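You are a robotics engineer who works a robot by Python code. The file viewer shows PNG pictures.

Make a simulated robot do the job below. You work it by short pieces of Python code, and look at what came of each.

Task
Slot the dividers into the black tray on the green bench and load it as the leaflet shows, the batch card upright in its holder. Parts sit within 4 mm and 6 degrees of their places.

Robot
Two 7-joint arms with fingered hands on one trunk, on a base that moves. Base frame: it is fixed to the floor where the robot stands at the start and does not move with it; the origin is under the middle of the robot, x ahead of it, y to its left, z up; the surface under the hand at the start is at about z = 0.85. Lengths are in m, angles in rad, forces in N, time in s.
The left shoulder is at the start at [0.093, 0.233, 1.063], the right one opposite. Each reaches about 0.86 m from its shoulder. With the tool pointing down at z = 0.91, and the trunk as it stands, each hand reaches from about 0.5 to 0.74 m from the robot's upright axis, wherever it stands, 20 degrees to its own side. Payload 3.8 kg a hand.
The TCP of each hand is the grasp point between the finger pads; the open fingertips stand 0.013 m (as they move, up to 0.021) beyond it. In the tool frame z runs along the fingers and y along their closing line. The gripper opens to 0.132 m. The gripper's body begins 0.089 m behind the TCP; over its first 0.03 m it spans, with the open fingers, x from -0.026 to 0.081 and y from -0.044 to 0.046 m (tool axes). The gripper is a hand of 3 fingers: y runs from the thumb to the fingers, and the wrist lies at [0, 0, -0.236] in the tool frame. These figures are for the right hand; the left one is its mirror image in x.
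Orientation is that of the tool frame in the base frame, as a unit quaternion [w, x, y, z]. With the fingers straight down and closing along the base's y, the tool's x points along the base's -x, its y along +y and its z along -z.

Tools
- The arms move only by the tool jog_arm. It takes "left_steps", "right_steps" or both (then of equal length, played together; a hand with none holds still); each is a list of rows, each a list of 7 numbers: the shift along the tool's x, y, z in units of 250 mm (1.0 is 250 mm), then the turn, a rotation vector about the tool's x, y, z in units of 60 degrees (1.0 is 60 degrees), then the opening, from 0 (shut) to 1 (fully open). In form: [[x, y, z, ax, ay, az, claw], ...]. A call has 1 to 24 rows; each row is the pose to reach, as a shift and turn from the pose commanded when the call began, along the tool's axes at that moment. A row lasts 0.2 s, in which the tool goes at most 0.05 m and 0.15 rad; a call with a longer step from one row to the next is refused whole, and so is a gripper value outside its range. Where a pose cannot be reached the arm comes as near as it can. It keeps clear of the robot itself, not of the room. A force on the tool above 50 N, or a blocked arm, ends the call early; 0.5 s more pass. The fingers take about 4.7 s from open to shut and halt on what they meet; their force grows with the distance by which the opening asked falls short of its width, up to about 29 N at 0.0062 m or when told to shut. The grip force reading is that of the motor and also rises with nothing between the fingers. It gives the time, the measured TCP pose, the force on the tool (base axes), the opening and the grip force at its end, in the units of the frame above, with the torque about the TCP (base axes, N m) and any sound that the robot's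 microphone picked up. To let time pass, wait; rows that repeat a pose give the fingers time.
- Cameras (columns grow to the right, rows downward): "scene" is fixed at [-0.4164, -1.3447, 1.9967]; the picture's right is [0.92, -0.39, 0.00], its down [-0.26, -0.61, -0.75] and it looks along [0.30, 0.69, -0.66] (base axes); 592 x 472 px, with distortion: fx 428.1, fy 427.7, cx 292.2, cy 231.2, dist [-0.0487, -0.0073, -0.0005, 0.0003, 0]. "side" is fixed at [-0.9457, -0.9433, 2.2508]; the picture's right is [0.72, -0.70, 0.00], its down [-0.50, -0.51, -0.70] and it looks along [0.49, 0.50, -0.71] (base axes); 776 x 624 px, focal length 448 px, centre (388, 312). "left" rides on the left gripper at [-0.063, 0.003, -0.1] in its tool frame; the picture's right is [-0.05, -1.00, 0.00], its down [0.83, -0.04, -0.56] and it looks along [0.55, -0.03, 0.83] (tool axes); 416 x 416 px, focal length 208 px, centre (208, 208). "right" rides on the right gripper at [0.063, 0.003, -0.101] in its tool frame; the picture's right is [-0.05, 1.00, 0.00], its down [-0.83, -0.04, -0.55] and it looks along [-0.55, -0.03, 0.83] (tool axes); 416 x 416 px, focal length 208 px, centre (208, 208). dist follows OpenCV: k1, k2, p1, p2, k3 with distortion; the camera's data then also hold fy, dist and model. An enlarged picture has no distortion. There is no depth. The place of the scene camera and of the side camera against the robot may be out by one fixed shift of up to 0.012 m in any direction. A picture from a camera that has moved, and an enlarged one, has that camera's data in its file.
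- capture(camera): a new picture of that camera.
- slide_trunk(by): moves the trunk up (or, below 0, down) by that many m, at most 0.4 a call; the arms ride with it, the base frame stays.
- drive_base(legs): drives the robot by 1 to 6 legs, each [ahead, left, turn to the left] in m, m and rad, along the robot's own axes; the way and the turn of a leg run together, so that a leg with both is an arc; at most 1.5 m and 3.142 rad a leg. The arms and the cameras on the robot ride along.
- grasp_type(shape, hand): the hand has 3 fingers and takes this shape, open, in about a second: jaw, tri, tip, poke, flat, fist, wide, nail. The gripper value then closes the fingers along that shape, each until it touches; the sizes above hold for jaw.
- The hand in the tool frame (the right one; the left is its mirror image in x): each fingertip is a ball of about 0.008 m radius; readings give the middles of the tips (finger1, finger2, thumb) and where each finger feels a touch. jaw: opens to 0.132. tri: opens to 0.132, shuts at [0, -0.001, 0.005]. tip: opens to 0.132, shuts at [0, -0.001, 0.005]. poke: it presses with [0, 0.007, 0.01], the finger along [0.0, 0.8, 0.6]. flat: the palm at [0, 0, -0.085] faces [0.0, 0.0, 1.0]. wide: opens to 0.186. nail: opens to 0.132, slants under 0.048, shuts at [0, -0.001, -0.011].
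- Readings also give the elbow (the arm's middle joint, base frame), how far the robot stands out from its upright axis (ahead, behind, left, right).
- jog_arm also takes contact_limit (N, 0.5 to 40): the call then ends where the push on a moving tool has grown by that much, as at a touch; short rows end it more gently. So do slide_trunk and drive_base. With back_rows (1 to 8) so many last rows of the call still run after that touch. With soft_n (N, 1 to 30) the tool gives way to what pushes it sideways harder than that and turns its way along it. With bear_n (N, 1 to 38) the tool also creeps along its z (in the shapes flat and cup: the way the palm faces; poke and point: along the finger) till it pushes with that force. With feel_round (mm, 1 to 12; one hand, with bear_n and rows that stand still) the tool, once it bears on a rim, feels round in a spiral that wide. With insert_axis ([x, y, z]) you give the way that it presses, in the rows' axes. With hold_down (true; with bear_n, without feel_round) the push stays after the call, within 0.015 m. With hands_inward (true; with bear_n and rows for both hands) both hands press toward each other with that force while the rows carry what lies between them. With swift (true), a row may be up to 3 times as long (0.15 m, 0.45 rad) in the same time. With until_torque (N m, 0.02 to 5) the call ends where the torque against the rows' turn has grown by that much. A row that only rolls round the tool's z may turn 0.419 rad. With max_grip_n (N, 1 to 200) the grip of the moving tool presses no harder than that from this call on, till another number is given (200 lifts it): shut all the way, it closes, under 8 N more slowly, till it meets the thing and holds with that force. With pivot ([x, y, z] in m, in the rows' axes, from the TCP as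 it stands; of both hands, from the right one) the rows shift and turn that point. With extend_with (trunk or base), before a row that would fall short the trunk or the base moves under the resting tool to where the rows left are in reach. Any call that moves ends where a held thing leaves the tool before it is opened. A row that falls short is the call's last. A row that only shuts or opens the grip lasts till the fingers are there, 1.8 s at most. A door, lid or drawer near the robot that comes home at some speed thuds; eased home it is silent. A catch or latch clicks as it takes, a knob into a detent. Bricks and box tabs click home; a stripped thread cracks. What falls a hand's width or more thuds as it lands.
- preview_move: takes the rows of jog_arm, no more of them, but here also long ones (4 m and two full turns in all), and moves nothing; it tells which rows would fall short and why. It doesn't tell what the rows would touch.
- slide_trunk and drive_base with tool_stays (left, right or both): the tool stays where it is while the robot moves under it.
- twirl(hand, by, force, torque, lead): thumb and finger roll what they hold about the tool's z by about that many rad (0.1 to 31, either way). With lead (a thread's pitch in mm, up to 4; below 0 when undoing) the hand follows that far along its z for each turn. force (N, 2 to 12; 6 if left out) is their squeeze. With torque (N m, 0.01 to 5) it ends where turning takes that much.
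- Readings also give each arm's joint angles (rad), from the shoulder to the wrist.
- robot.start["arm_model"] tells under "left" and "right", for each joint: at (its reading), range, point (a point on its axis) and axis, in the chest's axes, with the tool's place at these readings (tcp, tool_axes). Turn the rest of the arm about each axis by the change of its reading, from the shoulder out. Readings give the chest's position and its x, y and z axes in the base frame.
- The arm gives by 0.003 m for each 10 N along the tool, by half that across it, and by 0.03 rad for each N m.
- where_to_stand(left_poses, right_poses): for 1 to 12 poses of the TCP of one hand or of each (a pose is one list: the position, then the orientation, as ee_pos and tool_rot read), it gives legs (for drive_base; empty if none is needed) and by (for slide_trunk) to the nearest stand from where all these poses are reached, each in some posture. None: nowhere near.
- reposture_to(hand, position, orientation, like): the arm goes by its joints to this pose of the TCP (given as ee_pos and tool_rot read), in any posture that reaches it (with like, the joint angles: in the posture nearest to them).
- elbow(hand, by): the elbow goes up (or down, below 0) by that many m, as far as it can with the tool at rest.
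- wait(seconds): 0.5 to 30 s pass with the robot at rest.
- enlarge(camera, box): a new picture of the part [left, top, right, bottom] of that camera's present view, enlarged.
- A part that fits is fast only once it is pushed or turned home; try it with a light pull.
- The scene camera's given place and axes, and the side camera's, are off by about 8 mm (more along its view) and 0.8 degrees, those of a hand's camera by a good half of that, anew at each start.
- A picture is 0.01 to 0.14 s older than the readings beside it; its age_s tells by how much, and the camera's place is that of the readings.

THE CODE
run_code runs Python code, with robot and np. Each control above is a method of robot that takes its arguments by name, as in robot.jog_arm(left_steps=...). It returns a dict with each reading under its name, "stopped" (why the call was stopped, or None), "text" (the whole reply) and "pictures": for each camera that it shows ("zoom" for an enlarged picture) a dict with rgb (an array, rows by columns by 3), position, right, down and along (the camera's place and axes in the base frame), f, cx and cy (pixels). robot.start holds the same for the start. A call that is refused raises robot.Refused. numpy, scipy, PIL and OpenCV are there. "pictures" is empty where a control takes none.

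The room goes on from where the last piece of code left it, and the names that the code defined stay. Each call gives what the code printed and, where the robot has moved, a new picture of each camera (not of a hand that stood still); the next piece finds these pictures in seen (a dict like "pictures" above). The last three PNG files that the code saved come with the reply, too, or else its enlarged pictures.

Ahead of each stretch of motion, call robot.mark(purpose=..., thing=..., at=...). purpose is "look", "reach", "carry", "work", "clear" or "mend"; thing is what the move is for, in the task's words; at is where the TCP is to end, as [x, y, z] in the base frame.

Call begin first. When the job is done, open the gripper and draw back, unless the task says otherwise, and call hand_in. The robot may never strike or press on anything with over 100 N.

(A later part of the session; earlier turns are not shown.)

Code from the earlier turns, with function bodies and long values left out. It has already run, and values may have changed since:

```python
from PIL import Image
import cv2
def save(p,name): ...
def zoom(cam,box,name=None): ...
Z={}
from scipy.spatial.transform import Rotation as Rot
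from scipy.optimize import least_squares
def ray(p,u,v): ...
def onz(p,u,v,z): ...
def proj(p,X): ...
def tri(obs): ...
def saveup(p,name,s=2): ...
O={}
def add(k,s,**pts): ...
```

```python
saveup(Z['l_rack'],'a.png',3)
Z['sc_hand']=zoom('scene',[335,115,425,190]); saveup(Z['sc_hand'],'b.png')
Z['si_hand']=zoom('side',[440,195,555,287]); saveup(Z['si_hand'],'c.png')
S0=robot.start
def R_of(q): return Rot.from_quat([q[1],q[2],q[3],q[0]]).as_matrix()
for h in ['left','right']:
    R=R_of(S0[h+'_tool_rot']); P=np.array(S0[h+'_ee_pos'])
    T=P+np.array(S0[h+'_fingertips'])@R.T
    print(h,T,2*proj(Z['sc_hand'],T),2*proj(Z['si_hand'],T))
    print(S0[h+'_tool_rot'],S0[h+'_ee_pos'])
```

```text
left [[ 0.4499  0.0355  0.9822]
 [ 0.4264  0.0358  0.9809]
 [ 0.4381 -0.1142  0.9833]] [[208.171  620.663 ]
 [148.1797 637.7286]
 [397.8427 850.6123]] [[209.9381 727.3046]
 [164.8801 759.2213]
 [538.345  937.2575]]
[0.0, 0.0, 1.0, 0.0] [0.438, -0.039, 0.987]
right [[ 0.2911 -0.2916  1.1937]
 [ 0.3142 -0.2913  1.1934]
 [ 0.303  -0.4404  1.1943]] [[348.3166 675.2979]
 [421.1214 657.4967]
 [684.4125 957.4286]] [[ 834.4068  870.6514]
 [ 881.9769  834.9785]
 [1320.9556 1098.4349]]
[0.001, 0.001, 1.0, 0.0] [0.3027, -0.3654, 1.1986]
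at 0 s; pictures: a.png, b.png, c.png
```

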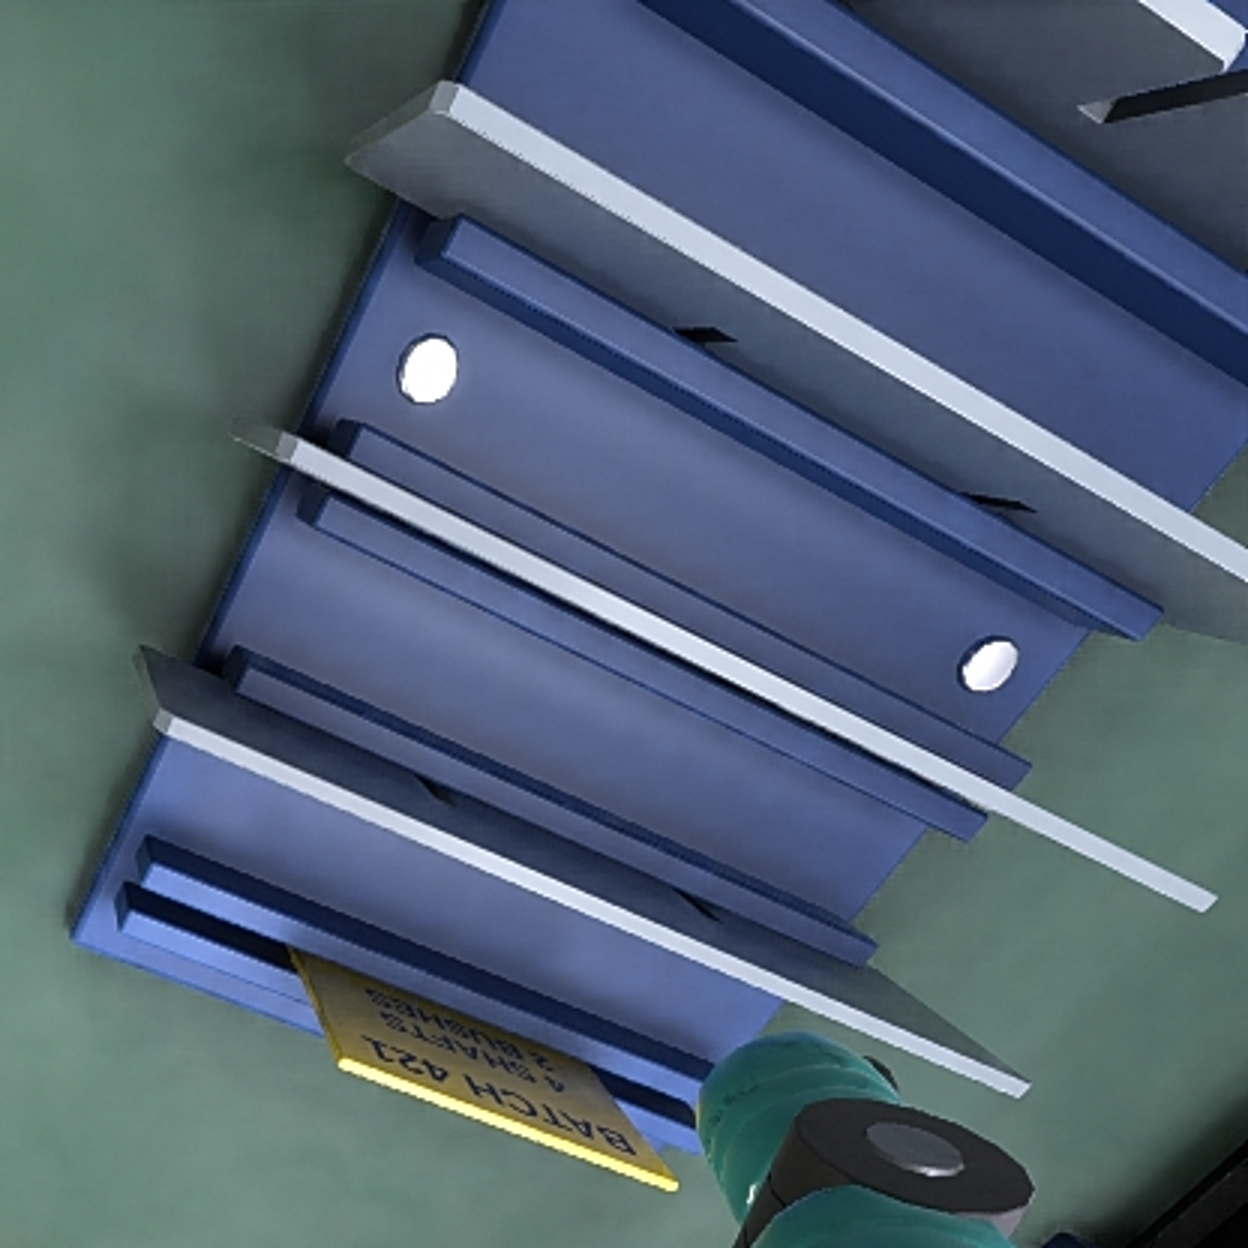

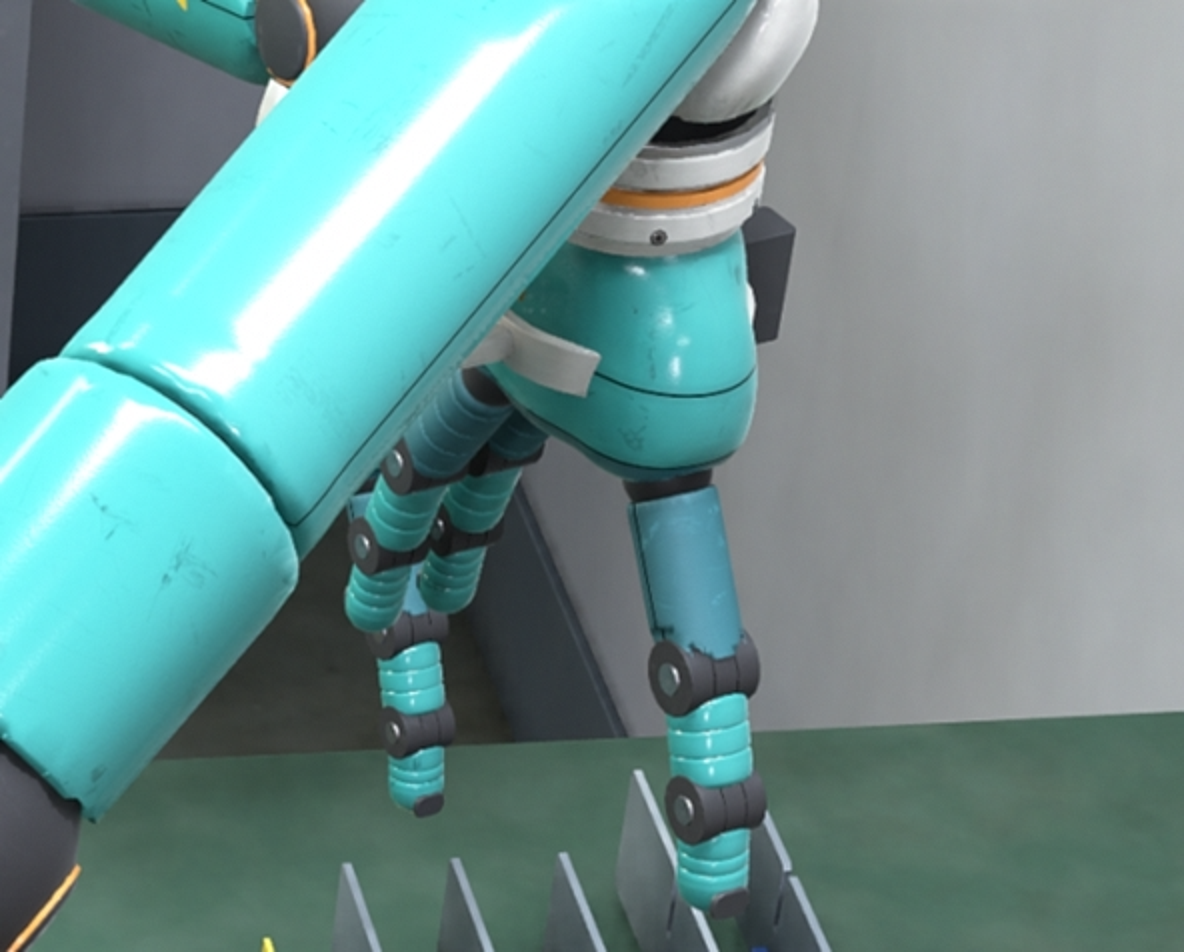

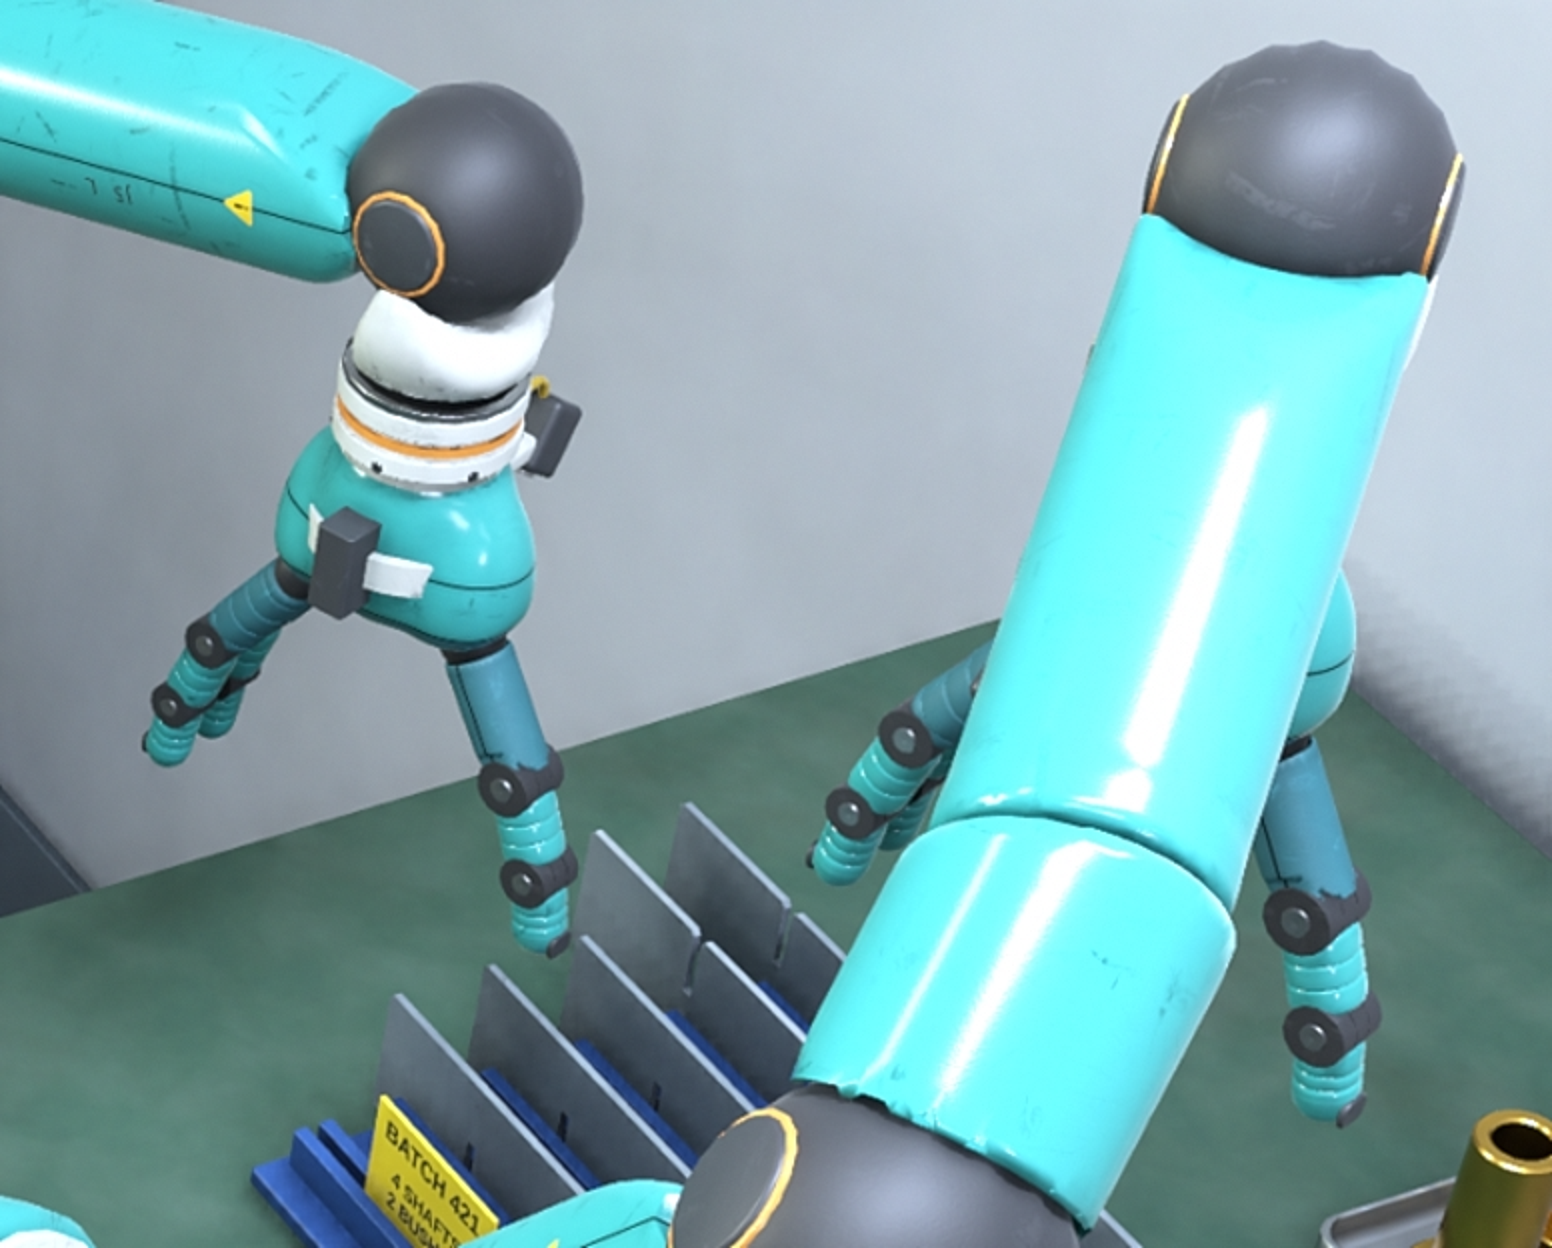

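```python
add('sc_rack',2,D1L=(307,169),D2L=(435,162),D3L=(561,156),D4L=(649,59),D1R=(428,518),D2R=(564,510),D3R=(699,504),D4R=(880,604),D5R=(1017,596),CL=(215,256),CR=(261,401),rsR=(587,588))
add('si_rack',2,D1L=(475,749),D2L=(611,707),D3L=(744,666),D4L=(765,514),D5L=(894,475),CL=(455,895))
add('r_rack',3,D1R=(533,413),D2R=(458,567),D3R=(386,702),D4R=(143,785),D5R=(91,903),CR=(847,324))
add('l_rack',3,D1L=(168,724),D2L=(293,450),D3L=(455,101),D1R=(1023,1088),D2R=(1210,903),CL=(342,1063),CR=(676,1186),rsR=(989,664))
add('sc_hand',2,rf1=(374,603),rf2=(448,586),rth=(712,880),lth=(415,786))
add('si_hand',2,lf2=(170,744),lf1=(215,714),lth=(540,926),rf1=(840,859),rth=(1326,1088),lw=(465,201),rw=(1304,199))
KN={}
for h in ['left','right']:
    R=R_of(S0[h+'_tool_rot']); P=np.array(S0[h+'_ee_pos'])
    T=P+np.array(S0[h+'_fingertips'])@R.T
    KN[h[0]+'f1'],KN[h[0]+'f2'],KN[h[0]+'th']=T
    KN[h[0]+'w']=P+R@[0,0,-0.236]
CAMS=['sc','si','r','l']
def camof(k): return k.split('_')[0]
def corr(p,c):
    M=np.array([p['right'],p['down'],p['along']]).T
    U,_,Vt=np.linalg.svd(M); M=U@Vt
    M2=M@Rot.from_rotvec(c[3:6]).as_matrix()
    q=dict(p); q['position']=np.array(p['position'])+M@c[:3]; q['right'],q['down'],q['along']=M2.T
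    return q
SAMEZ=[['NL','FL','FR','NR'],['sNL','sNR','sFR'],['D1L','D2L','D3L','D1R','D2R','D3R'],['D4L','D5L','D4R','D5R'],['S1','S2','S3','S4'],['B1','B2'],['CL','CR']]
CC={c:np.zeros(6) for c in CAMS}; PT={}
def BA(verbose=True):
    global CC,PT
    names=[n for n in O if n not in KN and len(O[n])>=2]
    x0=np.concatenate([CC[c] for c in CAMS]+[tri([(corr(Z[k],CC[camof(k)]),*uv) for k,uv in O[n].items()])[0] for n in names])
    def res(x,rep=False):
        cc={c:x[6*i:6*i+6] for i,c in enumerate(CAMS)}
        P={n:x[24+3*i:27+3*i] for i,n in enumerate(names)}; P.update(KN)
        cz={k:corr(Z[k],cc[camof(k)]) for k in {k for n in O for k in O[n]}}
        r=[];info=[]
        for n in P:
            if n not in O: continue
            for k,uv in O[n].items():
                q=cz[k]; dist=(P[n]-q['position'])@q['along']
                e=(proj(q,P[n])-uv)*dist/q['f']
                s=0.001 if n in KN else 0.0004
                r+=list(e/s); info.append((n,k,e*1000))
        for g in SAMEZ:
            z=np.array([P[n][2] for n in g if n in P]); r+=list((z-z.mean())/0.0003)
        for c in CAMS:
            sp,sr=(0.009,0.009) if c in('sc','si') else (0.003,0.005)
            r+=list(cc[c][:3]/sp)+list(cc[c][3:]/sr)
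        if rep: return cc,P,info
        return np.array(r)
    s=least_squares(res,x0,x_scale=0.001)
    CC,PT,info=res(s.x,True)
    cov=np.linalg.inv(s.jac.T@s.jac); sd=np.sqrt(np.diag(cov))
    if verbose:
        print('cost',s.cost,len(s.fun))
        for i,c in enumerate(CAMS): print(c,CC[c],sd[6*i:6*i+6])
        for i,n in enumerate(names): print(n,PT[n],sd[24+3*i:27+3*i])
        for n,k,e in info:
            if np.linalg.norm(e)>0.7: print('res',n,k,e)
BA()
```

```text
cost 28.193700668260583 208
sc [-0.0072  0.0107 -0.0011 -0.0046 -0.001   0.0091] [0.0027 0.0022 0.0037 0.0013 0.0015 0.002 ]
si [-0.0023  0.0044  0.007  -0.0013  0.0023 -0.0089] [0.0034 0.0028 0.0035 0.0013 0.0015 0.0019]
r [-0.002   0.0015 -0.0002  0.0022  0.0016  0.0046] [0.0013 0.0008 0.0012 0.0019 0.0023 0.0019]
l [-0.0032  0.0024 -0.0024 -0.0013  0.0025  0.0002] [0.0011 0.0017 0.001  0.0042 0.0036 0.0032]
NL [ 0.2896 -0.309   0.9245] [0.001  0.0009 0.0012]
FL [ 0.4778 -0.3736  0.9245] [0.0012 0.0009 0.0012]
FR [ 0.3804 -0.656   0.9245] [0.0013 0.0012 0.0012]
NR [ 0.1924 -0.5911  0.9244] [0.0012 0.0011 0.0012]
sNL [ 0.2827 -0.294   0.8661] [0.001  0.0009 0.0013]
sNR [ 0.1776 -0.5981  0.8662] [0.0013 0.0011 0.0013]
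sFR [ 0.388  -0.671   0.8661] [0.0015 0.0012 0.0013]
B1 [ 0.6434 -0.3728  0.9291] [0.0015 0.001  0.0014]
B2 [ 0.7054 -0.3767  0.929 ] [0.0017 0.0011 0.0014]
S1 [ 0.6752 -0.4475  0.9321] [0.0015 0.0011 0.0014]
S2 [ 0.7539 -0.4402  0.9321] [0.0017 0.0012 0.0014]
S3 [ 0.6301 -0.5139  0.9322] [0.0015 0.0011 0.0014]
S4 [ 0.6977 -0.5377  0.9321] [0.0016 0.0012 0.0014]
D1L [ 0.4542 -0.0543  0.9084] [0.0012 0.001  0.0012]
D2L [ 0.4904 -0.0669  0.9085] [0.0012 0.001  0.0012]
D3L [ 0.5262 -0.0796  0.9085] [0.0013 0.001  0.0012]
D4L [ 0.5772 -0.0471  0.909 ] [0.0015 0.0012 0.0013]
D1R [ 0.3994 -0.2139  0.9084] [0.0011 0.0009 0.0012]
D2R [ 0.4356 -0.2259  0.9086] [0.0011 0.0009 0.0012]
D3R [ 0.4713 -0.2385  0.9085] [0.0012 0.0009 0.0012]
D4R [ 0.4914 -0.2966  0.9091] [0.0012 0.0009 0.0013]
D5R [ 0.5273 -0.3087  0.9091] [0.0013 0.0009 0.0013]
CL [ 0.402  -0.0891  0.915 ] [0.0011 0.001  0.0012]
CR [ 0.3799 -0.1543  0.915 ] [0.0011 0.001  0.0012]
rsR [ 0.461  -0.2088  0.8602] [0.0012 0.001  0.0014]
res FR si_tray [ 0.3838 -0.8987]
res lf1 si_hand [-0.4868 -0.632 ]
res lth sc_hand [ 1.2156 -0.3457]
res lw si_hand [0.2743 1.0491]
res rf2 sc_hand [-0.9394 -0.2834]
res rth si_hand [0.4475 0.6741]
at 0 s; pictures: none, as the robot has not moved
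```

```python
C=np.mean([PT[n] for n in ['NL','FL','FR','NR']],0)
vv=(PT['NL']+PT['FL']-PT['NR']-PT['FR']); uu=(PT['FL']+PT['FR']-PT['NL']-PT['NR'])
print(C,np.degrees(np.arctan2(vv[1],vv[0]))-90,np.degrees(np.arctan2(uu[1],uu[0])),np.linalg.norm(vv)/2,np.linalg.norm(uu)/2)
TH=np.radians(-19.0)
RB=Rot.from_euler('z',TH).as_matrix(); C0=np.array([C[0],C[1],0.0])
def toB(X): return (np.asarray(X)-C0)@RB
def toW(X): return np.asarray(X)@RB.T+C0
for n in PT: print(n,toB(PT[n]))
Z['si_gL']=zoom('side',[498,300,530,326]); saveup(Z['si_gL'],'a.png',1)
Z['r_gR']=zoom('right',[50,75,115,140]); saveup(Z['r_gR'],'b.png')
Z['r_hold']=zoom('right',[118,38,188,108]); saveup(Z['r_hold'],'c.png',3)
```

```text
[ 0.3351 -0.4824  0.9245] -19.017078544544788 -18.99468201006563 0.29848032991030893 0.19890619087672254
NL [-0.0994  0.1492  0.9245]
FL [0.0995 0.1493 0.9245]
FR [ 0.0994 -0.1493  0.9245]
NR [-0.0995 -0.1492  0.9244]
sNL [-0.1108  0.1611  0.8661]
sNR [-0.1112 -0.1606  0.8662]
sFR [ 0.1114 -0.1611  0.8661]
B1 [0.2559 0.204  0.9291]
B2 [0.3157 0.2205 0.929 ]
S1 [0.3103 0.1437 0.9321]
S2 [0.3823 0.1763 0.9321]
S3 [0.2892 0.0662 0.9322]
S4 [0.3609 0.0658 0.9321]
D1L [-0.0267  0.4436  0.9084]
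D2L [0.0116 0.4435 0.9085]
D3L [0.0496 0.4431 0.9085]
D4L [0.0873 0.4904 0.909 ]
D1R [-0.0266  0.2749  0.9084]
D2R [0.0116 0.2753 0.9086]
D3R [0.0494 0.2749 0.9085]
D4R [0.0873 0.2266 0.9091]
D5R [0.1252 0.2268 0.9091]
CL [-0.0647  0.3937  0.915 ]
CR [-0.0644  0.3248  0.915 ]
rsR [0.03   0.2997 0.8602]
lf1 [-0.06    0.5271  0.9822]
lf2 [-0.0823  0.5197  0.9809]
lth [-0.0225  0.3817  0.9833]
lw [-0.047   0.4528  1.223 ]
rf1 [-0.1037  0.1661  1.1937]
rf2 [-0.082   0.1739  1.1934]
rth [-0.044   0.0293  1.1943]
rw [-0.0691  0.1     1.4346]
at 0 s; pictures: a.png, b.png, c.png
```

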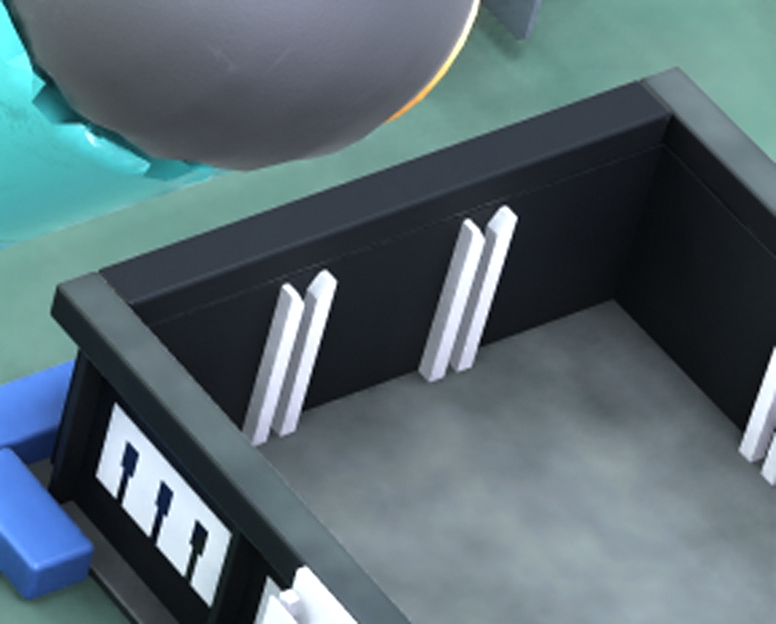

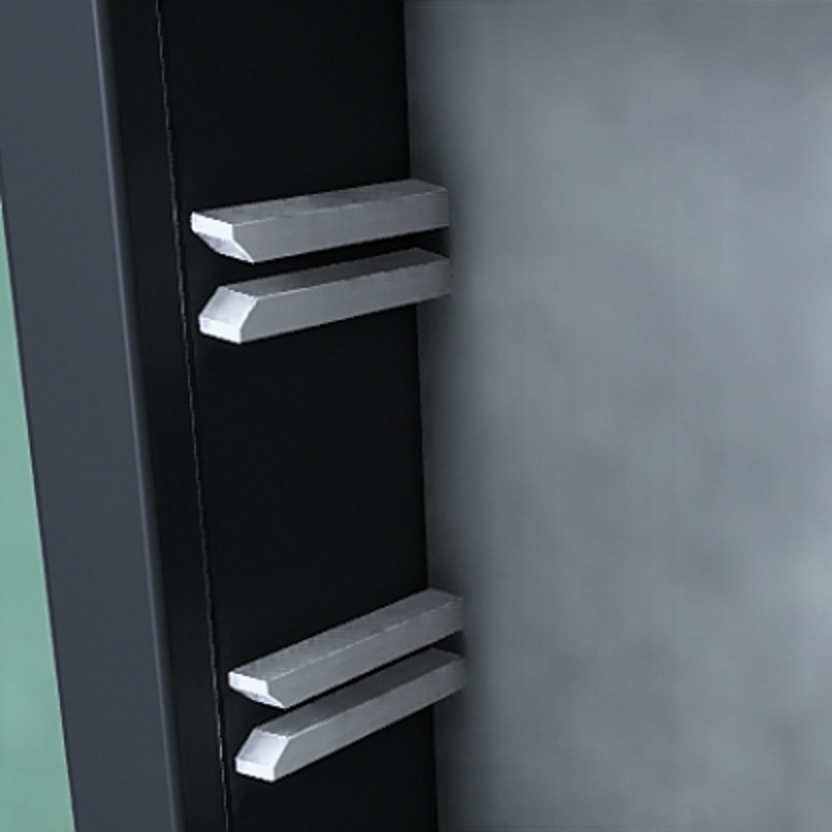

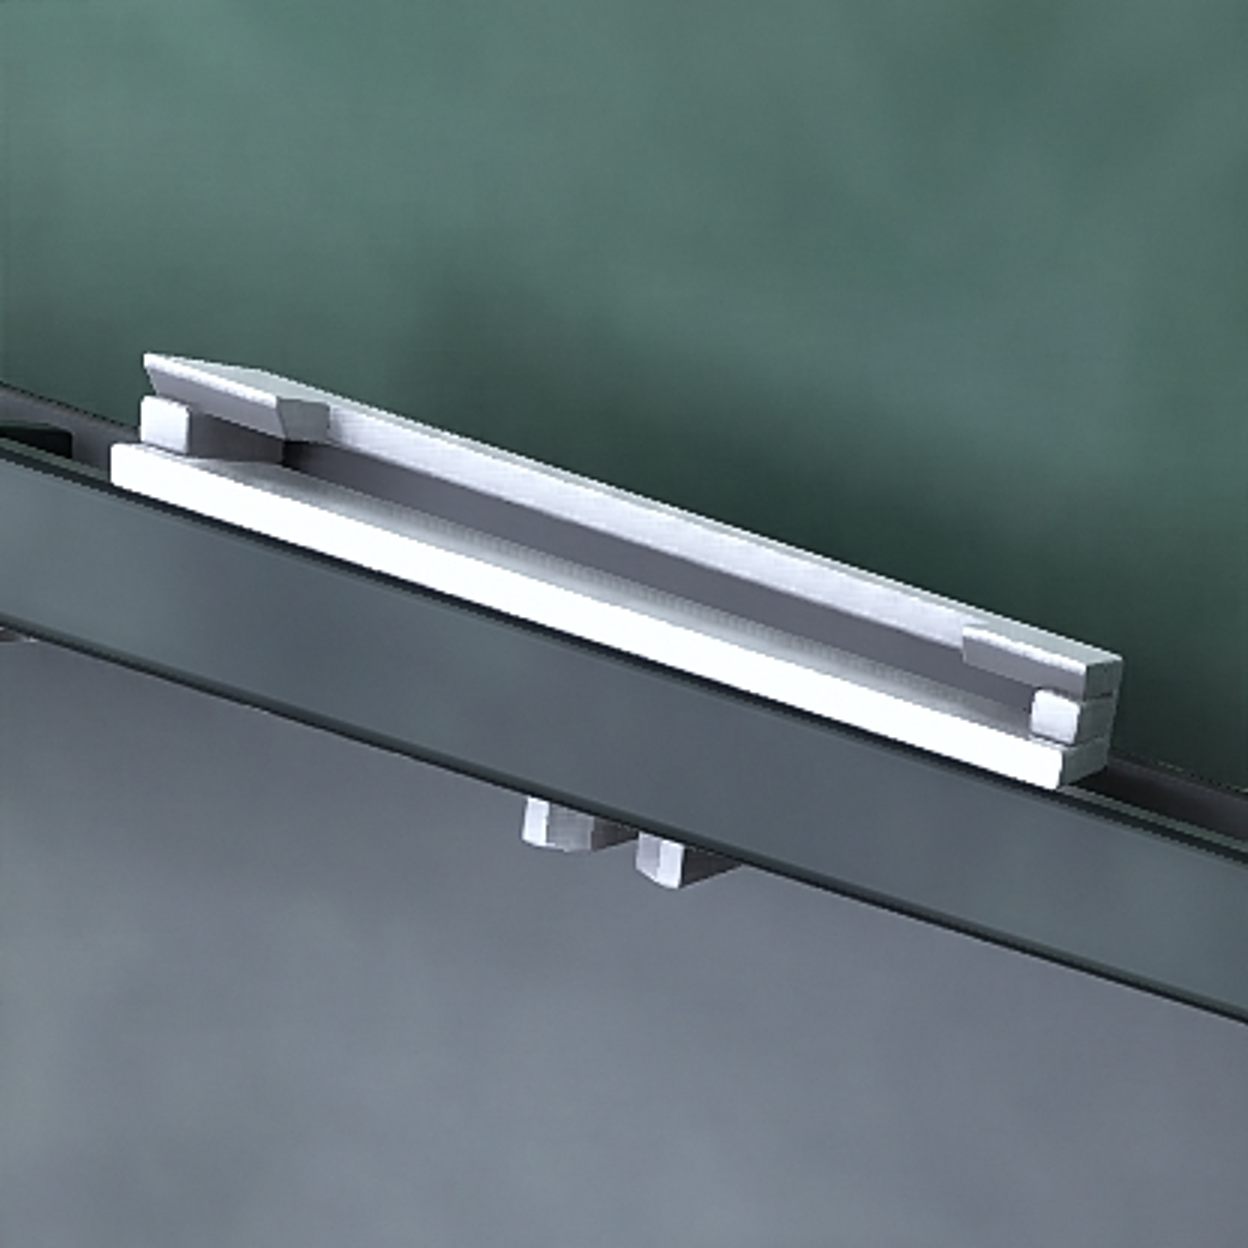

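```python
def CZ(k): return corr(Z[k],CC[camof(k)])
def onB(k,s,u,v,ax,val):
    o,d=ray(CZ(k),u/s,v/s); o=toB(o); d=d@RB
    return o+d*(val-o[ax])/d[ax]
def triB(*obs):
    X,e=tri([(CZ(k),u/s,v/s) for k,s,u,v in obs]); return toB(X),np.round(np.array(e)*1000,1)
print('inner FL rim',triB(('sc_tray',2,722,72),('si_tray',2,746,82),('r_tray',2,631,725)))
print('inner NR rim',onB('r_tray',2,68,183,2,0.9245),'FR',onB('r_tray',2,105,598,2,0.9245),'NL',onB('r_tray',2,737,395,2,0.9245))
print('floor FL',triB(('sc_tray',2,692,224),('si_tray',2,693,248),('r_tray',2,630,669)))
zf=0.854
print('floor FR',onB('r_tray',2,176,555,2,zf))
# far wall guides tops
for a,b,c in [((761,221),(859,244),(524,686)),((770,245),(885,272),(504,682)),((820,361),(1010,397),(399,656)),((829,386),(1037,425),(379,651)),((883,509),(1168,557),(270,625)),((893,537),(1195,587),(249,620))]:
    print('far guide',triB(('sc_tray',2,*a),('si_tray',2,*b),('r_tray',2,*c)))
for a,b,c in [((369,122),(399,234),(693,506)),((405,121),(435,222),(686,528)),((536,113),(561,175),(657,611)),((572,111),(597,165),(651,631))]:
    print('left guide',triB(('sc_tray',2,*a),('si_tray',2,*b),('r_tray',2,*c)))
print('holder back top L',triB(('sc_tray',2,237,293),('si_tray',2,412,488),('r_hold',3,1060,768)))
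print('holder back top R',triB(('sc_tray',2,288,464),('si_tray',2,586,684),('r_hold',3,112,463)))
print('holder side top L',triB(('sc_tray',2,226,312),('si_tray',2,400,512),('r_hold',3,1055,716)))
print('holder side top R',triB(('sc_tray',2,274,478),('si_tray',2,566,701),('r_hold',3,165,424)))
print('holder front top L',triB(('sc_tray',2,212,309),('si_tray',2,385,512),('r_hold',3,1086,667)))
print('holder front top R inner',triB(('sc_tray',2,255,458),('si_tray',2,535,682),('r_hold',3,277,398)))
print('D bottoms',triB(('sc_rack',2,408,654),('r_rack',3,470,344)),triB(('sc_rack',2,851,741),('r_rack',3,119,690)))
```

```text
inner FL rim (array([0.0872, 0.1355, 0.9242]), array([0.4, 1.1, 0.9]))
inner NR rim [-0.0871 -0.135   0.9245] FR [ 0.0865 -0.1366  0.9245] NL [-0.087   0.1362  0.9245]
floor FL (array([0.0879, 0.1347, 0.8543]), array([0.4, 0.5, 0.6]))
floor FR [ 0.0881 -0.1358  0.854 ]
far guide (array([0.0854, 0.0742, 0.9119]), array([0.4, 0.4, 0.1]))
far guide (array([0.0858, 0.0629, 0.911 ]), array([0.7, 0.3, 0.6]))
far guide (array([0.085 , 0.0059, 0.9125]), array([0.5, 0.4, 0.4]))
far guide (array([ 0.0853, -0.0051,  0.9117]), array([0.7, 0.3, 0.5]))
far guide (array([ 0.0852, -0.0613,  0.9125]), array([0.4, 0.2, 0.5]))
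far guide (array([ 0.0855, -0.0724,  0.9113]), array([0.7, 0.1, 0.9]))
left guide (array([-0.0341,  0.1343,  0.9119]), array([0.4, 0.3, 0.7]))
left guide (array([-0.0222,  0.134 ,  0.9119]), array([0.1, 0.2, 0.2]))
left guide (array([0.0226, 0.1327, 0.9135]), array([0.4, 0.6, 0.3]))
left guide (array([0.035 , 0.1326, 0.9132]), array([0.7, 0. , 0.7]))
holder back top L (array([-0.1011,  0.0405,  0.9249]), array([0.1, 0.3, 0.4]))
holder back top R (array([-0.1012, -0.0391,  0.9255]), array([0.2, 0.2, 0.1]))
holder side top L (array([-0.1045,  0.0388,  0.9182]), array([0.2, 0. , 0.2]))
holder side top R (array([-0.1045, -0.0374,  0.918 ]), array([0.2, 0.1, 0.2]))
holder front top L (array([-0.1086,  0.0405,  0.9183]), array([0.1, 0.3, 0.4]))
holder front top R inner (array([-0.1087, -0.0285,  0.9185]), array([0.1, 0.4, 0.5]))
D bottoms (array([-0.0264,  0.2752,  0.86  ]), array([0.6, 0.6])) (array([0.0875, 0.2275, 0.8598]), array([0.2, 0.2]))
at 0 s; pictures: none, as the robot has not moved
```

```python
RD=np.array([[-1,0,0],[0,1,0],[0,0,-1.]])
def RT(yaw):  # yaw (deg) in the tray frame: 0 -> tool y along +v ; 90 -> tool y along -u
    return Rot.from_euler('z',TH+np.radians(yaw)).as_matrix()@RD
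def quat(R):
    q=Rot.from_matrix(R).as_quat(); return [q[3],q[0],q[1],q[2]]
def pose(u,v,z,yaw): return [float(a) for a in list(toW([u,v,z]))+quat(RT(yaw))]
div=[pose(.125,.359,.892,90),pose(.125,.359,.98,90),pose(-.065,.359,.9,90),pose(-.065,.359,.99,90),pose(-.029,0,.887,90),pose(-.029,0,.98,90),pose(0,.0675,.887,0),pose(0,.0675,.98,0),pose(0,-.0675,.887,0),pose(-.1045,0,.93,90),pose(-.1045,0,.99,90)]
print(robot.where_to_stand(right_poses=div)['text'])
for d in div: print(np.round(toB(d[:3]),3),robot.where_to_stand(right_poses=[d])['text'])
par=[pose(.382,.176,.915,45),pose(.382,.176,1.01,45),pose(.361,.066,.915,45),pose(-.058,.101,.915,45),pose(-.058,.101,1.01,45),pose(-.058,-.101,.915,45)]
print(robot.where_to_stand(right_poses=par)['text'])
print(robot.where_to_stand(right_poses=par+div[2:5]+div[-2:])['text'])
print(toB([0,0,0]),toB([.093,-.233,1.063]))
p=corr(robot.start['pictures']['right'],CC['r']); print(toB(onz(p,160,5,.85)),toB(onz(p,400,98,.85)),toB(onz(p,300,297,.85)))
```

```text
legs: []
by: 0.0
[0.125 0.359 0.892] legs: []
by: 0.0
[0.125 0.359 0.98 ] legs: [[0.075, 0.0, 0.0]]
by: 0.0
[-0.065  0.359  0.9  ] legs: []
by: 0.0
[-0.065  0.359  0.99 ] legs: []
by: 0.0
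[-0.029 -0.     0.887] legs: []
by: 0.0
[-0.029 -0.     0.98 ] legs: []
by: 0.0
[0.    0.068 0.887] legs: []
by: 0.0
[0.    0.068 0.98 ] legs: []
by: 0.0
[-0.    -0.067  0.887] legs: []
by: 0.0
[-0.105  0.     0.93 ] legs: []
by: 0.0
[-0.105  0.     0.99 ] legs: []
by: 0.0
legs: [[0.075, -0.075, 0.0], [0.0, 0.0, 1.047]]
by: 0.0
legs: None
by: None
[-0.4739  0.3471  0.    ] [-0.3101  0.157   1.063 ]
[-0.1893 -0.0136  0.85  ] [-0.1858  0.4507  0.85  ] [0.4438 0.5934 0.85  ]
at 0 s; pictures: scene, side
```

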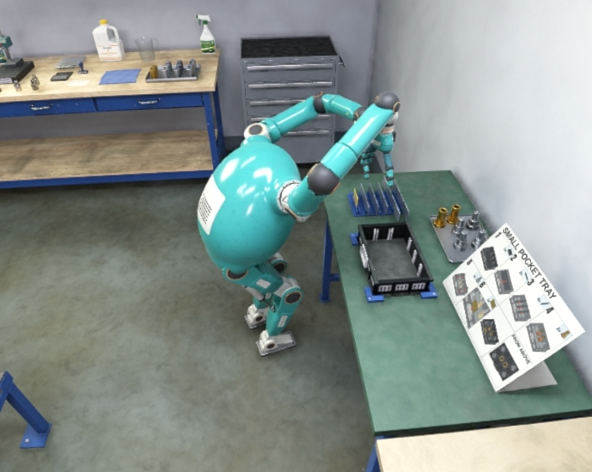

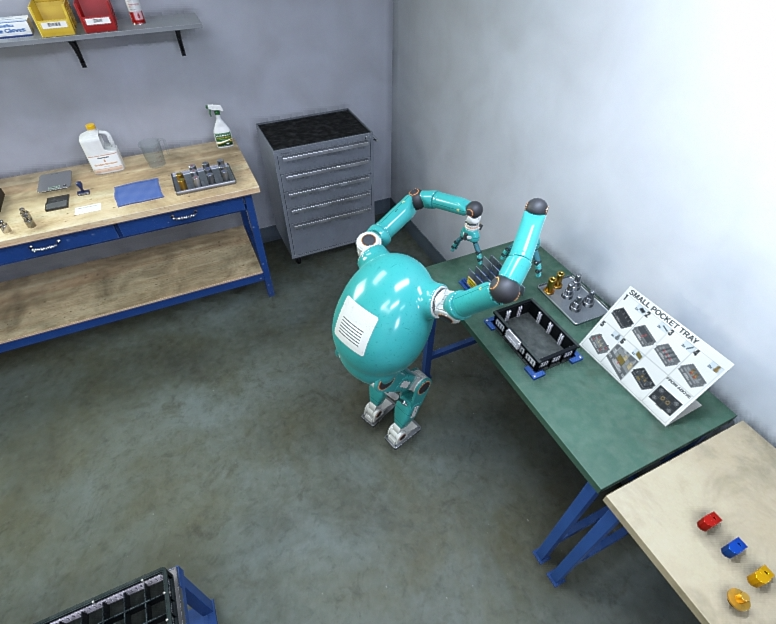

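```python
AM=robot.start['arm_model']
def fk(h,q,chest=None):
    m=AM[h]; R=np.eye(3); t=np.zeros(3); pts=[]
    for i in range(7):
        a=np.array(m['axis'][i]);a=a/np.linalg.norm(a);p=np.array(m['point'][i])
        pts.append(R@p+t)
        Ri=Rot.from_rotvec(a*(q[i]-m['at'][i])).as_matrix()
        t=R@(p-Ri@p)+t; R=R@Ri
    P=R@np.array(m['tcp'])+t; Rt=R@np.array(m['tool_axes']).T
    cp,cR=chest if chest is not None else CH0
    return cp+cR@P,cR@Rt,np.array(pts)@cR.T+cp
CH0=(np.array(S0['chest position']),np.array(S0['chest axes']).T)
print(fk('right',S0['right_joint angles']))
def ik(h,P,R,q0,chest=None,w=0.003):
    lo,hi=np.array(AM[h]['range']).T
    def f(q):
        p,r,_=fk(h,q,chest)
        m=np.minimum(q-lo,hi-q)
        return np.concatenate([p-P,0.3*Rot.from_matrix(r@R.T).as_rotvec(),w*np.maximum(0,0.5-m),0.1*w*(q-q0)])
    s=least_squares(f,np.clip(q0,lo+1e-3,hi-1e-3),bounds=(lo,hi))
    return s.x,np.linalg.norm(s.fun[:6]),np.min(np.minimum(s.x-lo,hi-s.x))
q=np.array(S0['right_joint angles'])
for d in div:
    q1,e,m=ik('right',np.array(d[:3]),R_of(d[3:]),q)
    print(np.round(toB(d[:3]),3),np.round(q1,2),round(e,4),round(m,2),np.round(fk('right',q1)[2][3],2))
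```

```text
(array([ 0.3025, -0.3671,  1.1991]), array([[-1.    ,  0.0005, -0.0003],
       [ 0.0005,  1.    , -0.0002],
       [ 0.0003, -0.0003, -1.    ]]), array([[ 0.0637, -0.1744,  1.0424],
       [ 0.0827, -0.2408,  1.0418],
       [ 0.0674, -0.3063,  1.1112],
       [ 0.0565, -0.4503,  1.2872],
       [ 0.1331, -0.4369,  1.3496],
       [ 0.3025, -0.367 ,  1.4354],
       [ 0.3025, -0.3671,  1.3804]]))
[0.125 0.359 0.892] [-0.93  2.57  1.57  1.55 -1.3   1.41  1.16] 0.0409 0.0 [ 0.31 -0.42  1.14]
[0.125 0.359 0.98 ] [-0.76  2.57  1.57  1.47 -1.2   1.56  1.13] 0.0434 0.0 [ 0.3  -0.41  1.18]
[-0.065  0.359  0.9  ] [-0.78  2.57  1.57  2.09 -1.23  1.41  1.7 ] 0.0048 0.0 [ 0.3  -0.41  1.17]
[-0.065  0.359  0.99 ] [-0.55  2.57  1.57  1.96 -1.02  1.55  1.62] 0.0018 0.0 [ 0.28 -0.4   1.21]
[-0.029 -0.     0.887] [-0.69  1.51  1.31  2.14 -1.38  1.64  0.73] 0.0 0.37 [ 0.02 -0.56  1.1 ]
[-0.029 -0.     0.98 ] [ 1.75  2.37 -1.07  2.1  -1.07  1.63  0.58] 0.0 0.19 [ 0.01 -0.52  1.18]
[0.    0.068 0.887] [ 1.37  2.18 -0.93  2.21 -1.19  1.31  2.39] 0.0 0.3 [ 0.09 -0.53  1.19]
[0.    0.068 0.98 ] [ 1.41  2.2  -0.69  2.08 -1.03  1.58  2.35] 0.0 0.36 [ 0.08 -0.52  1.2 ]
[-0.    -0.067  0.887] [ 1.73  2.36 -1.43  1.99 -1.22  1.36  1.93] 0.0 0.21 [ 0.02 -0.53  1.18]
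[-0.105  0.     0.93 ] [ 2.21  2.57 -1.46  2.41 -1.21  1.71  0.67] 0.0001 0.0 [-0.05 -0.52  1.11]
[-0.105  0.     0.99 ] [ 1.95  2.57 -1.12  2.3  -1.01  1.73  0.61] 0.0 0.0 [-0.05 -0.5   1.16]
at 0 s; pictures: none, as the robot has not moved
```

```python
import time
def _rod(a,t):
    K=np.array([[0,-a[2],a[1]],[a[2],0,-a[0]],[-a[1],a[0],0]]); return np.eye(3)+np.sin(t)*K+(1-np.cos(t))*K@K
MM={h:dict(a=np.array(AM[h]['axis'])/np.linalg.norm(AM[h]['axis'],axis=1)[:,None],p=np.array(AM[h]['point']),at=np.array(AM[h]['at']),tcp=np.array(AM[h]['tcp']),T=np.array(AM[h]['tool_axes']).T,lo=np.array(AM[h]['range'])[:,0],hi=np.array(AM[h]['range'])[:,1]) for h in AM}
def fkj(h,q,chest):
    m=MM[h]; cp,cR=chest; R=cR.copy(); t=cp.copy(); pts=np.zeros((7,3)); ax=np.zeros((7,3))
    for i in range(7):
        p=m['p'][i]; pts[i]=R@p+t; ax[i]=R@m['a'][i]
        Ri=_rod(m['a'][i],q[i]-m['at'][i]); t=R@(p-Ri@p)+t; R=R@Ri
    P=R@m['tcp']+t
    return P,R@m['T'],pts,np.vstack([np.cross(ax,P-pts).T,ax.T])
def rv(R): return Rot.from_matrix(R).as_rotvec()
def ik2(h,P,R,q0,chest,n=60,center=0.0):
    m=MM[h]; q=np.array(q0,float)
    for it in range(n):
        p,r,pts,J=fkj(h,q,chest); e=np.concatenate([P-p,0.3*rv(R@r.T)]); J=J*np.array([1,1,1,.3,.3,.3])[:,None]
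        if center==0 and np.linalg.norm(e)<1e-5: break
        Ji=J.T@np.linalg.inv(J@J.T+1e-5*np.eye(6)); dq=Ji@e
        if center and it<n-8:
            g=np.exp(-(q-m['lo'])/0.2)-np.exp(-(m['hi']-q)/0.2); dq+=center*(np.eye(7)-Ji@J)@g
        dq*=min(1,0.3/max(1e-9,np.abs(dq).max())); q=np.clip(q+dq,m['lo'],m['hi'])
    return q,np.linalg.norm(e),np.min(np.minimum(q-m['lo'],m['hi']-q)),pts
rng=np.random.default_rng(0)
def enum(h,d,chest,N=60):
    out=[]
    for i in range(N):
        q,e,m,pts=ik2(h,np.array(d[:3]),R_of(d[3:]),rng.uniform(MM[h]['lo'],MM[h]['hi']),chest)
        if e<1e-4 and q[5]>0: out.append((q,m,pts[3]))
    return sorted(out,key=lambda o:o[0][0])
t=time.time()
for d in [div[1],div[3],div[5],div[9]]:
    print(np.round(toB(d[:3]),3))
    o=enum('right',d,CH0,150)
    for q,m,el in o[::max(1,len(o)//8)]: print('  ',np.round(q,2),round(m,2),np.round(el,2))
print(time.time()-t)
```

```text
[0.125 0.359 0.98 ]
   [ 1.96  0.99 -0.85  1.44 -1.56  2.01  1.24] 0.0 [ 0.38 -0.38  1.09]
   [ 1.96  0.99 -0.85  1.44 -1.56  2.01  1.24] 0.0 [ 0.38 -0.38  1.09]
   [ 2.05  1.04 -1.02  1.44 -1.46  1.91  1.24] 0.1 [ 0.37 -0.39  1.11]
   [ 2.32 -0.27  1.48  1.45  1.58  2.01 -0.37] 0.0 [ 0.34 -0.03  1.09]
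   [ 2.41  1.11 -1.62  1.45 -1.17  1.61  1.16] 0.4 [ 0.35 -0.38  1.19]
   [ 2.48  1.11 -1.73  1.45 -1.11  1.56  1.13] 0.45 [ 0.34 -0.38  1.21]
   [ 2.77 -0.15  2.23  1.44  1.12  1.55 -0.27] 0.2 [ 0.31 -0.04  1.21]
   [ 2.88  0.92 -2.45  1.44 -0.65  1.25  0.88] 0.09 [ 0.31 -0.32  1.29]
   [ 2.92  0.02  2.57  1.43  0.84  1.35 -0.13] 0.0 [ 0.3  -0.07  1.26]
[-0.065  0.359  0.99 ]
   [ 1.94  1.01 -0.72  2.1  -1.22  2.01  1.95] 0.0 [ 0.38 -0.39  1.09]
   [ 1.94  1.01 -0.72  2.1  -1.22  2.01  1.95] 0.0 [ 0.38 -0.39  1.09]
   [ 1.94  1.01 -0.72  2.1  -1.22  2.01  1.95] 0.0 [ 0.38 -0.39  1.09]
   [ 1.94  1.01 -0.72  2.1  -1.22  2.01  1.95] 0.0 [ 0.38 -0.39  1.09]
   [ 1.94  1.01 -0.72  2.1  -1.22  2.01  1.95] 0.0 [ 0.38 -0.39  1.09]
   [ 2.02  1.07 -0.83  2.1  -1.19  1.92  1.92] 0.09 [ 0.37 -0.4   1.11]
   [ 2.26  1.19 -1.15  2.11 -1.11  1.72  1.82] 0.29 [ 0.34 -0.41  1.17]
   [ 2.34  1.21 -1.25  2.11 -1.09  1.66  1.8 ] 0.34 [ 0.33 -0.41  1.19]
   [ 2.42  1.22 -1.36  2.11 -1.07  1.61  1.77] 0.4 [ 0.33 -0.41  1.2 ]
   [ 2.97  1.17 -2.05  2.11 -0.88  1.28  1.54] 0.0 [ 0.27 -0.39  1.29]
   [ 2.97  1.17 -2.05  2.11 -0.88  1.28  1.54] 0.0 [ 0.27 -0.39  1.29]
   [ 2.97  1.17 -2.05  2.11 -0.88  1.28  1.54] 0.0 [ 0.27 -0.39  1.29]
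[-0.029 -0.     0.98 ]
   [-1.15  1.55  1.91  2.03 -1.17  1.72  0.68] 0.0 [ 0.02 -0.55  1.16]
   [-0.96  1.57  1.78  2.02 -1.2   1.8   0.71] 0.2 [ 0.03 -0.55  1.14]
   [ 1.22  2.57 -0.83  2.08 -0.85  1.34  0.38] 0.0 [ 0.01 -0.46  1.26]
   [ 1.48  2.45 -0.93  2.09 -0.98  1.49  0.5 ] 0.11 [ 0.01 -0.5   1.22]
   [ 1.99  2.33 -1.22  2.11 -1.13  1.73  0.63] 0.24 [ 0.02 -0.53  1.16]
   [ 2.1   0.36  1.3   2.11  1.25  2.01 -1.76] 0.0 [ 0.42 -0.23  1.08]
   [ 2.29  0.31  1.43  2.12  1.19  1.81 -1.69] 0.2 [ 0.41 -0.2   1.14]
   [ 2.74  2.3  -1.75  2.12 -1.29  2.01  0.74] 0.0 [ 0.05 -0.55  1.08]
   [ 2.97  0.39  1.9   2.11  0.79  1.15 -1.27] 0.0 [ 0.29 -0.19  1.32]
[-0.105  0.     0.93 ]
   [-1.15  1.31  1.79  2.34 -1.19  1.56  0.7 ] 0.0 [-0.05 -0.53  1.16]
   [-1.15  1.31  1.79  2.34 -1.19  1.56  0.7 ] 0.0 [-0.05 -0.53  1.16]
   [-0.43  1.32  1.42  2.34 -1.25  1.98  0.86] 0.03 [-0.01 -0.56  1.04]
   [-0.38  1.32  1.39  2.34 -1.26  2.01  0.87] 0.0 [-0.01 -0.56  1.03]
   [-0.38  1.32  1.39  2.34 -1.26  2.01  0.87] 0.0 [-0.01 -0.56  1.03]
   [ 1.95  0.38  1.32  2.41  1.25  2.01 -2.08] 0.0 [ 0.42 -0.25  1.03]
   [ 1.95  0.38  1.32  2.41  1.25  2.01 -2.08] 0.0 [ 0.42 -0.25  1.03]
   [ 2.16  0.34  1.43  2.41  1.22  1.78 -2.  ] 0.1 [ 0.41 -0.22  1.09]
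   [ 2.43  0.32  1.58  2.41  1.16  1.49 -1.88] 0.1 [ 0.39 -0.19  1.18]
   [ 2.97  0.4   1.86  2.4   0.9   0.97 -1.56] 0.0 [ 0.29 -0.2   1.32]
6.682903289794922
at 0 s; pictures: none, as the robot has not moved
```

```python
Z['sc_body']=zoom('scene',[120,120,420,360]); 
Z['si_body']=zoom('side',[270,235,550,460]); 
Z['l_body']=zoom('left',[90,196,310,416]); 
def overlay(k,name,lines=(),pts=(),s=2,p=None):
    p=p or CZ(k)
    im=cv2.resize(np.asarray(p['rgb']).astype(np.uint8),None,fx=s,fy=s,interpolation=cv2.INTER_CUBIC)
    for L in lines:
        col=(255,0,0)
        if isinstance(L,tuple): L,col=L
        L=np.asarray(L)
        if np.min((L-p['position'])@p['along'])<0.005: continue
        uv=(proj(p,L)*s-0.5)*16
        cv2.polylines(im,[uv.astype(np.int32)],False,col,1,cv2.LINE_AA,4)
    for X in pts:
        uv=(proj(p,X)*s-0.5); cv2.circle(im,(int(round(uv[0])),int(round(uv[1]))),4,(255,0,255),1)
    Image.fromarray(im).save(name)
ls=[]
for x in [0,0.1,0.2,0.3]:
    ls.append([[x,0,0],[x,0,1.3]])
for z in [0,.4,.6,.85,1.0,1.2]: ls.append(([[0,0,z],[.3,0,z]],(255,255,0)))
overlay('sc_body','a.png',ls);overlay('si_body','b.png',ls,s=1)
ls=[]
for x in [0,0.1,0.2,0.3]:
    ls.append([[x,0,0],[x,0,1.1]])
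for z in [0,.4,.6,.85,1.0]: ls.append(([[.2,-.1,z],[.2,.1,z]],(255,255,0)))
overlay('l_body','c.png',ls)
```

```text
at 0 s; pictures: a.png, b.png, c.png
```

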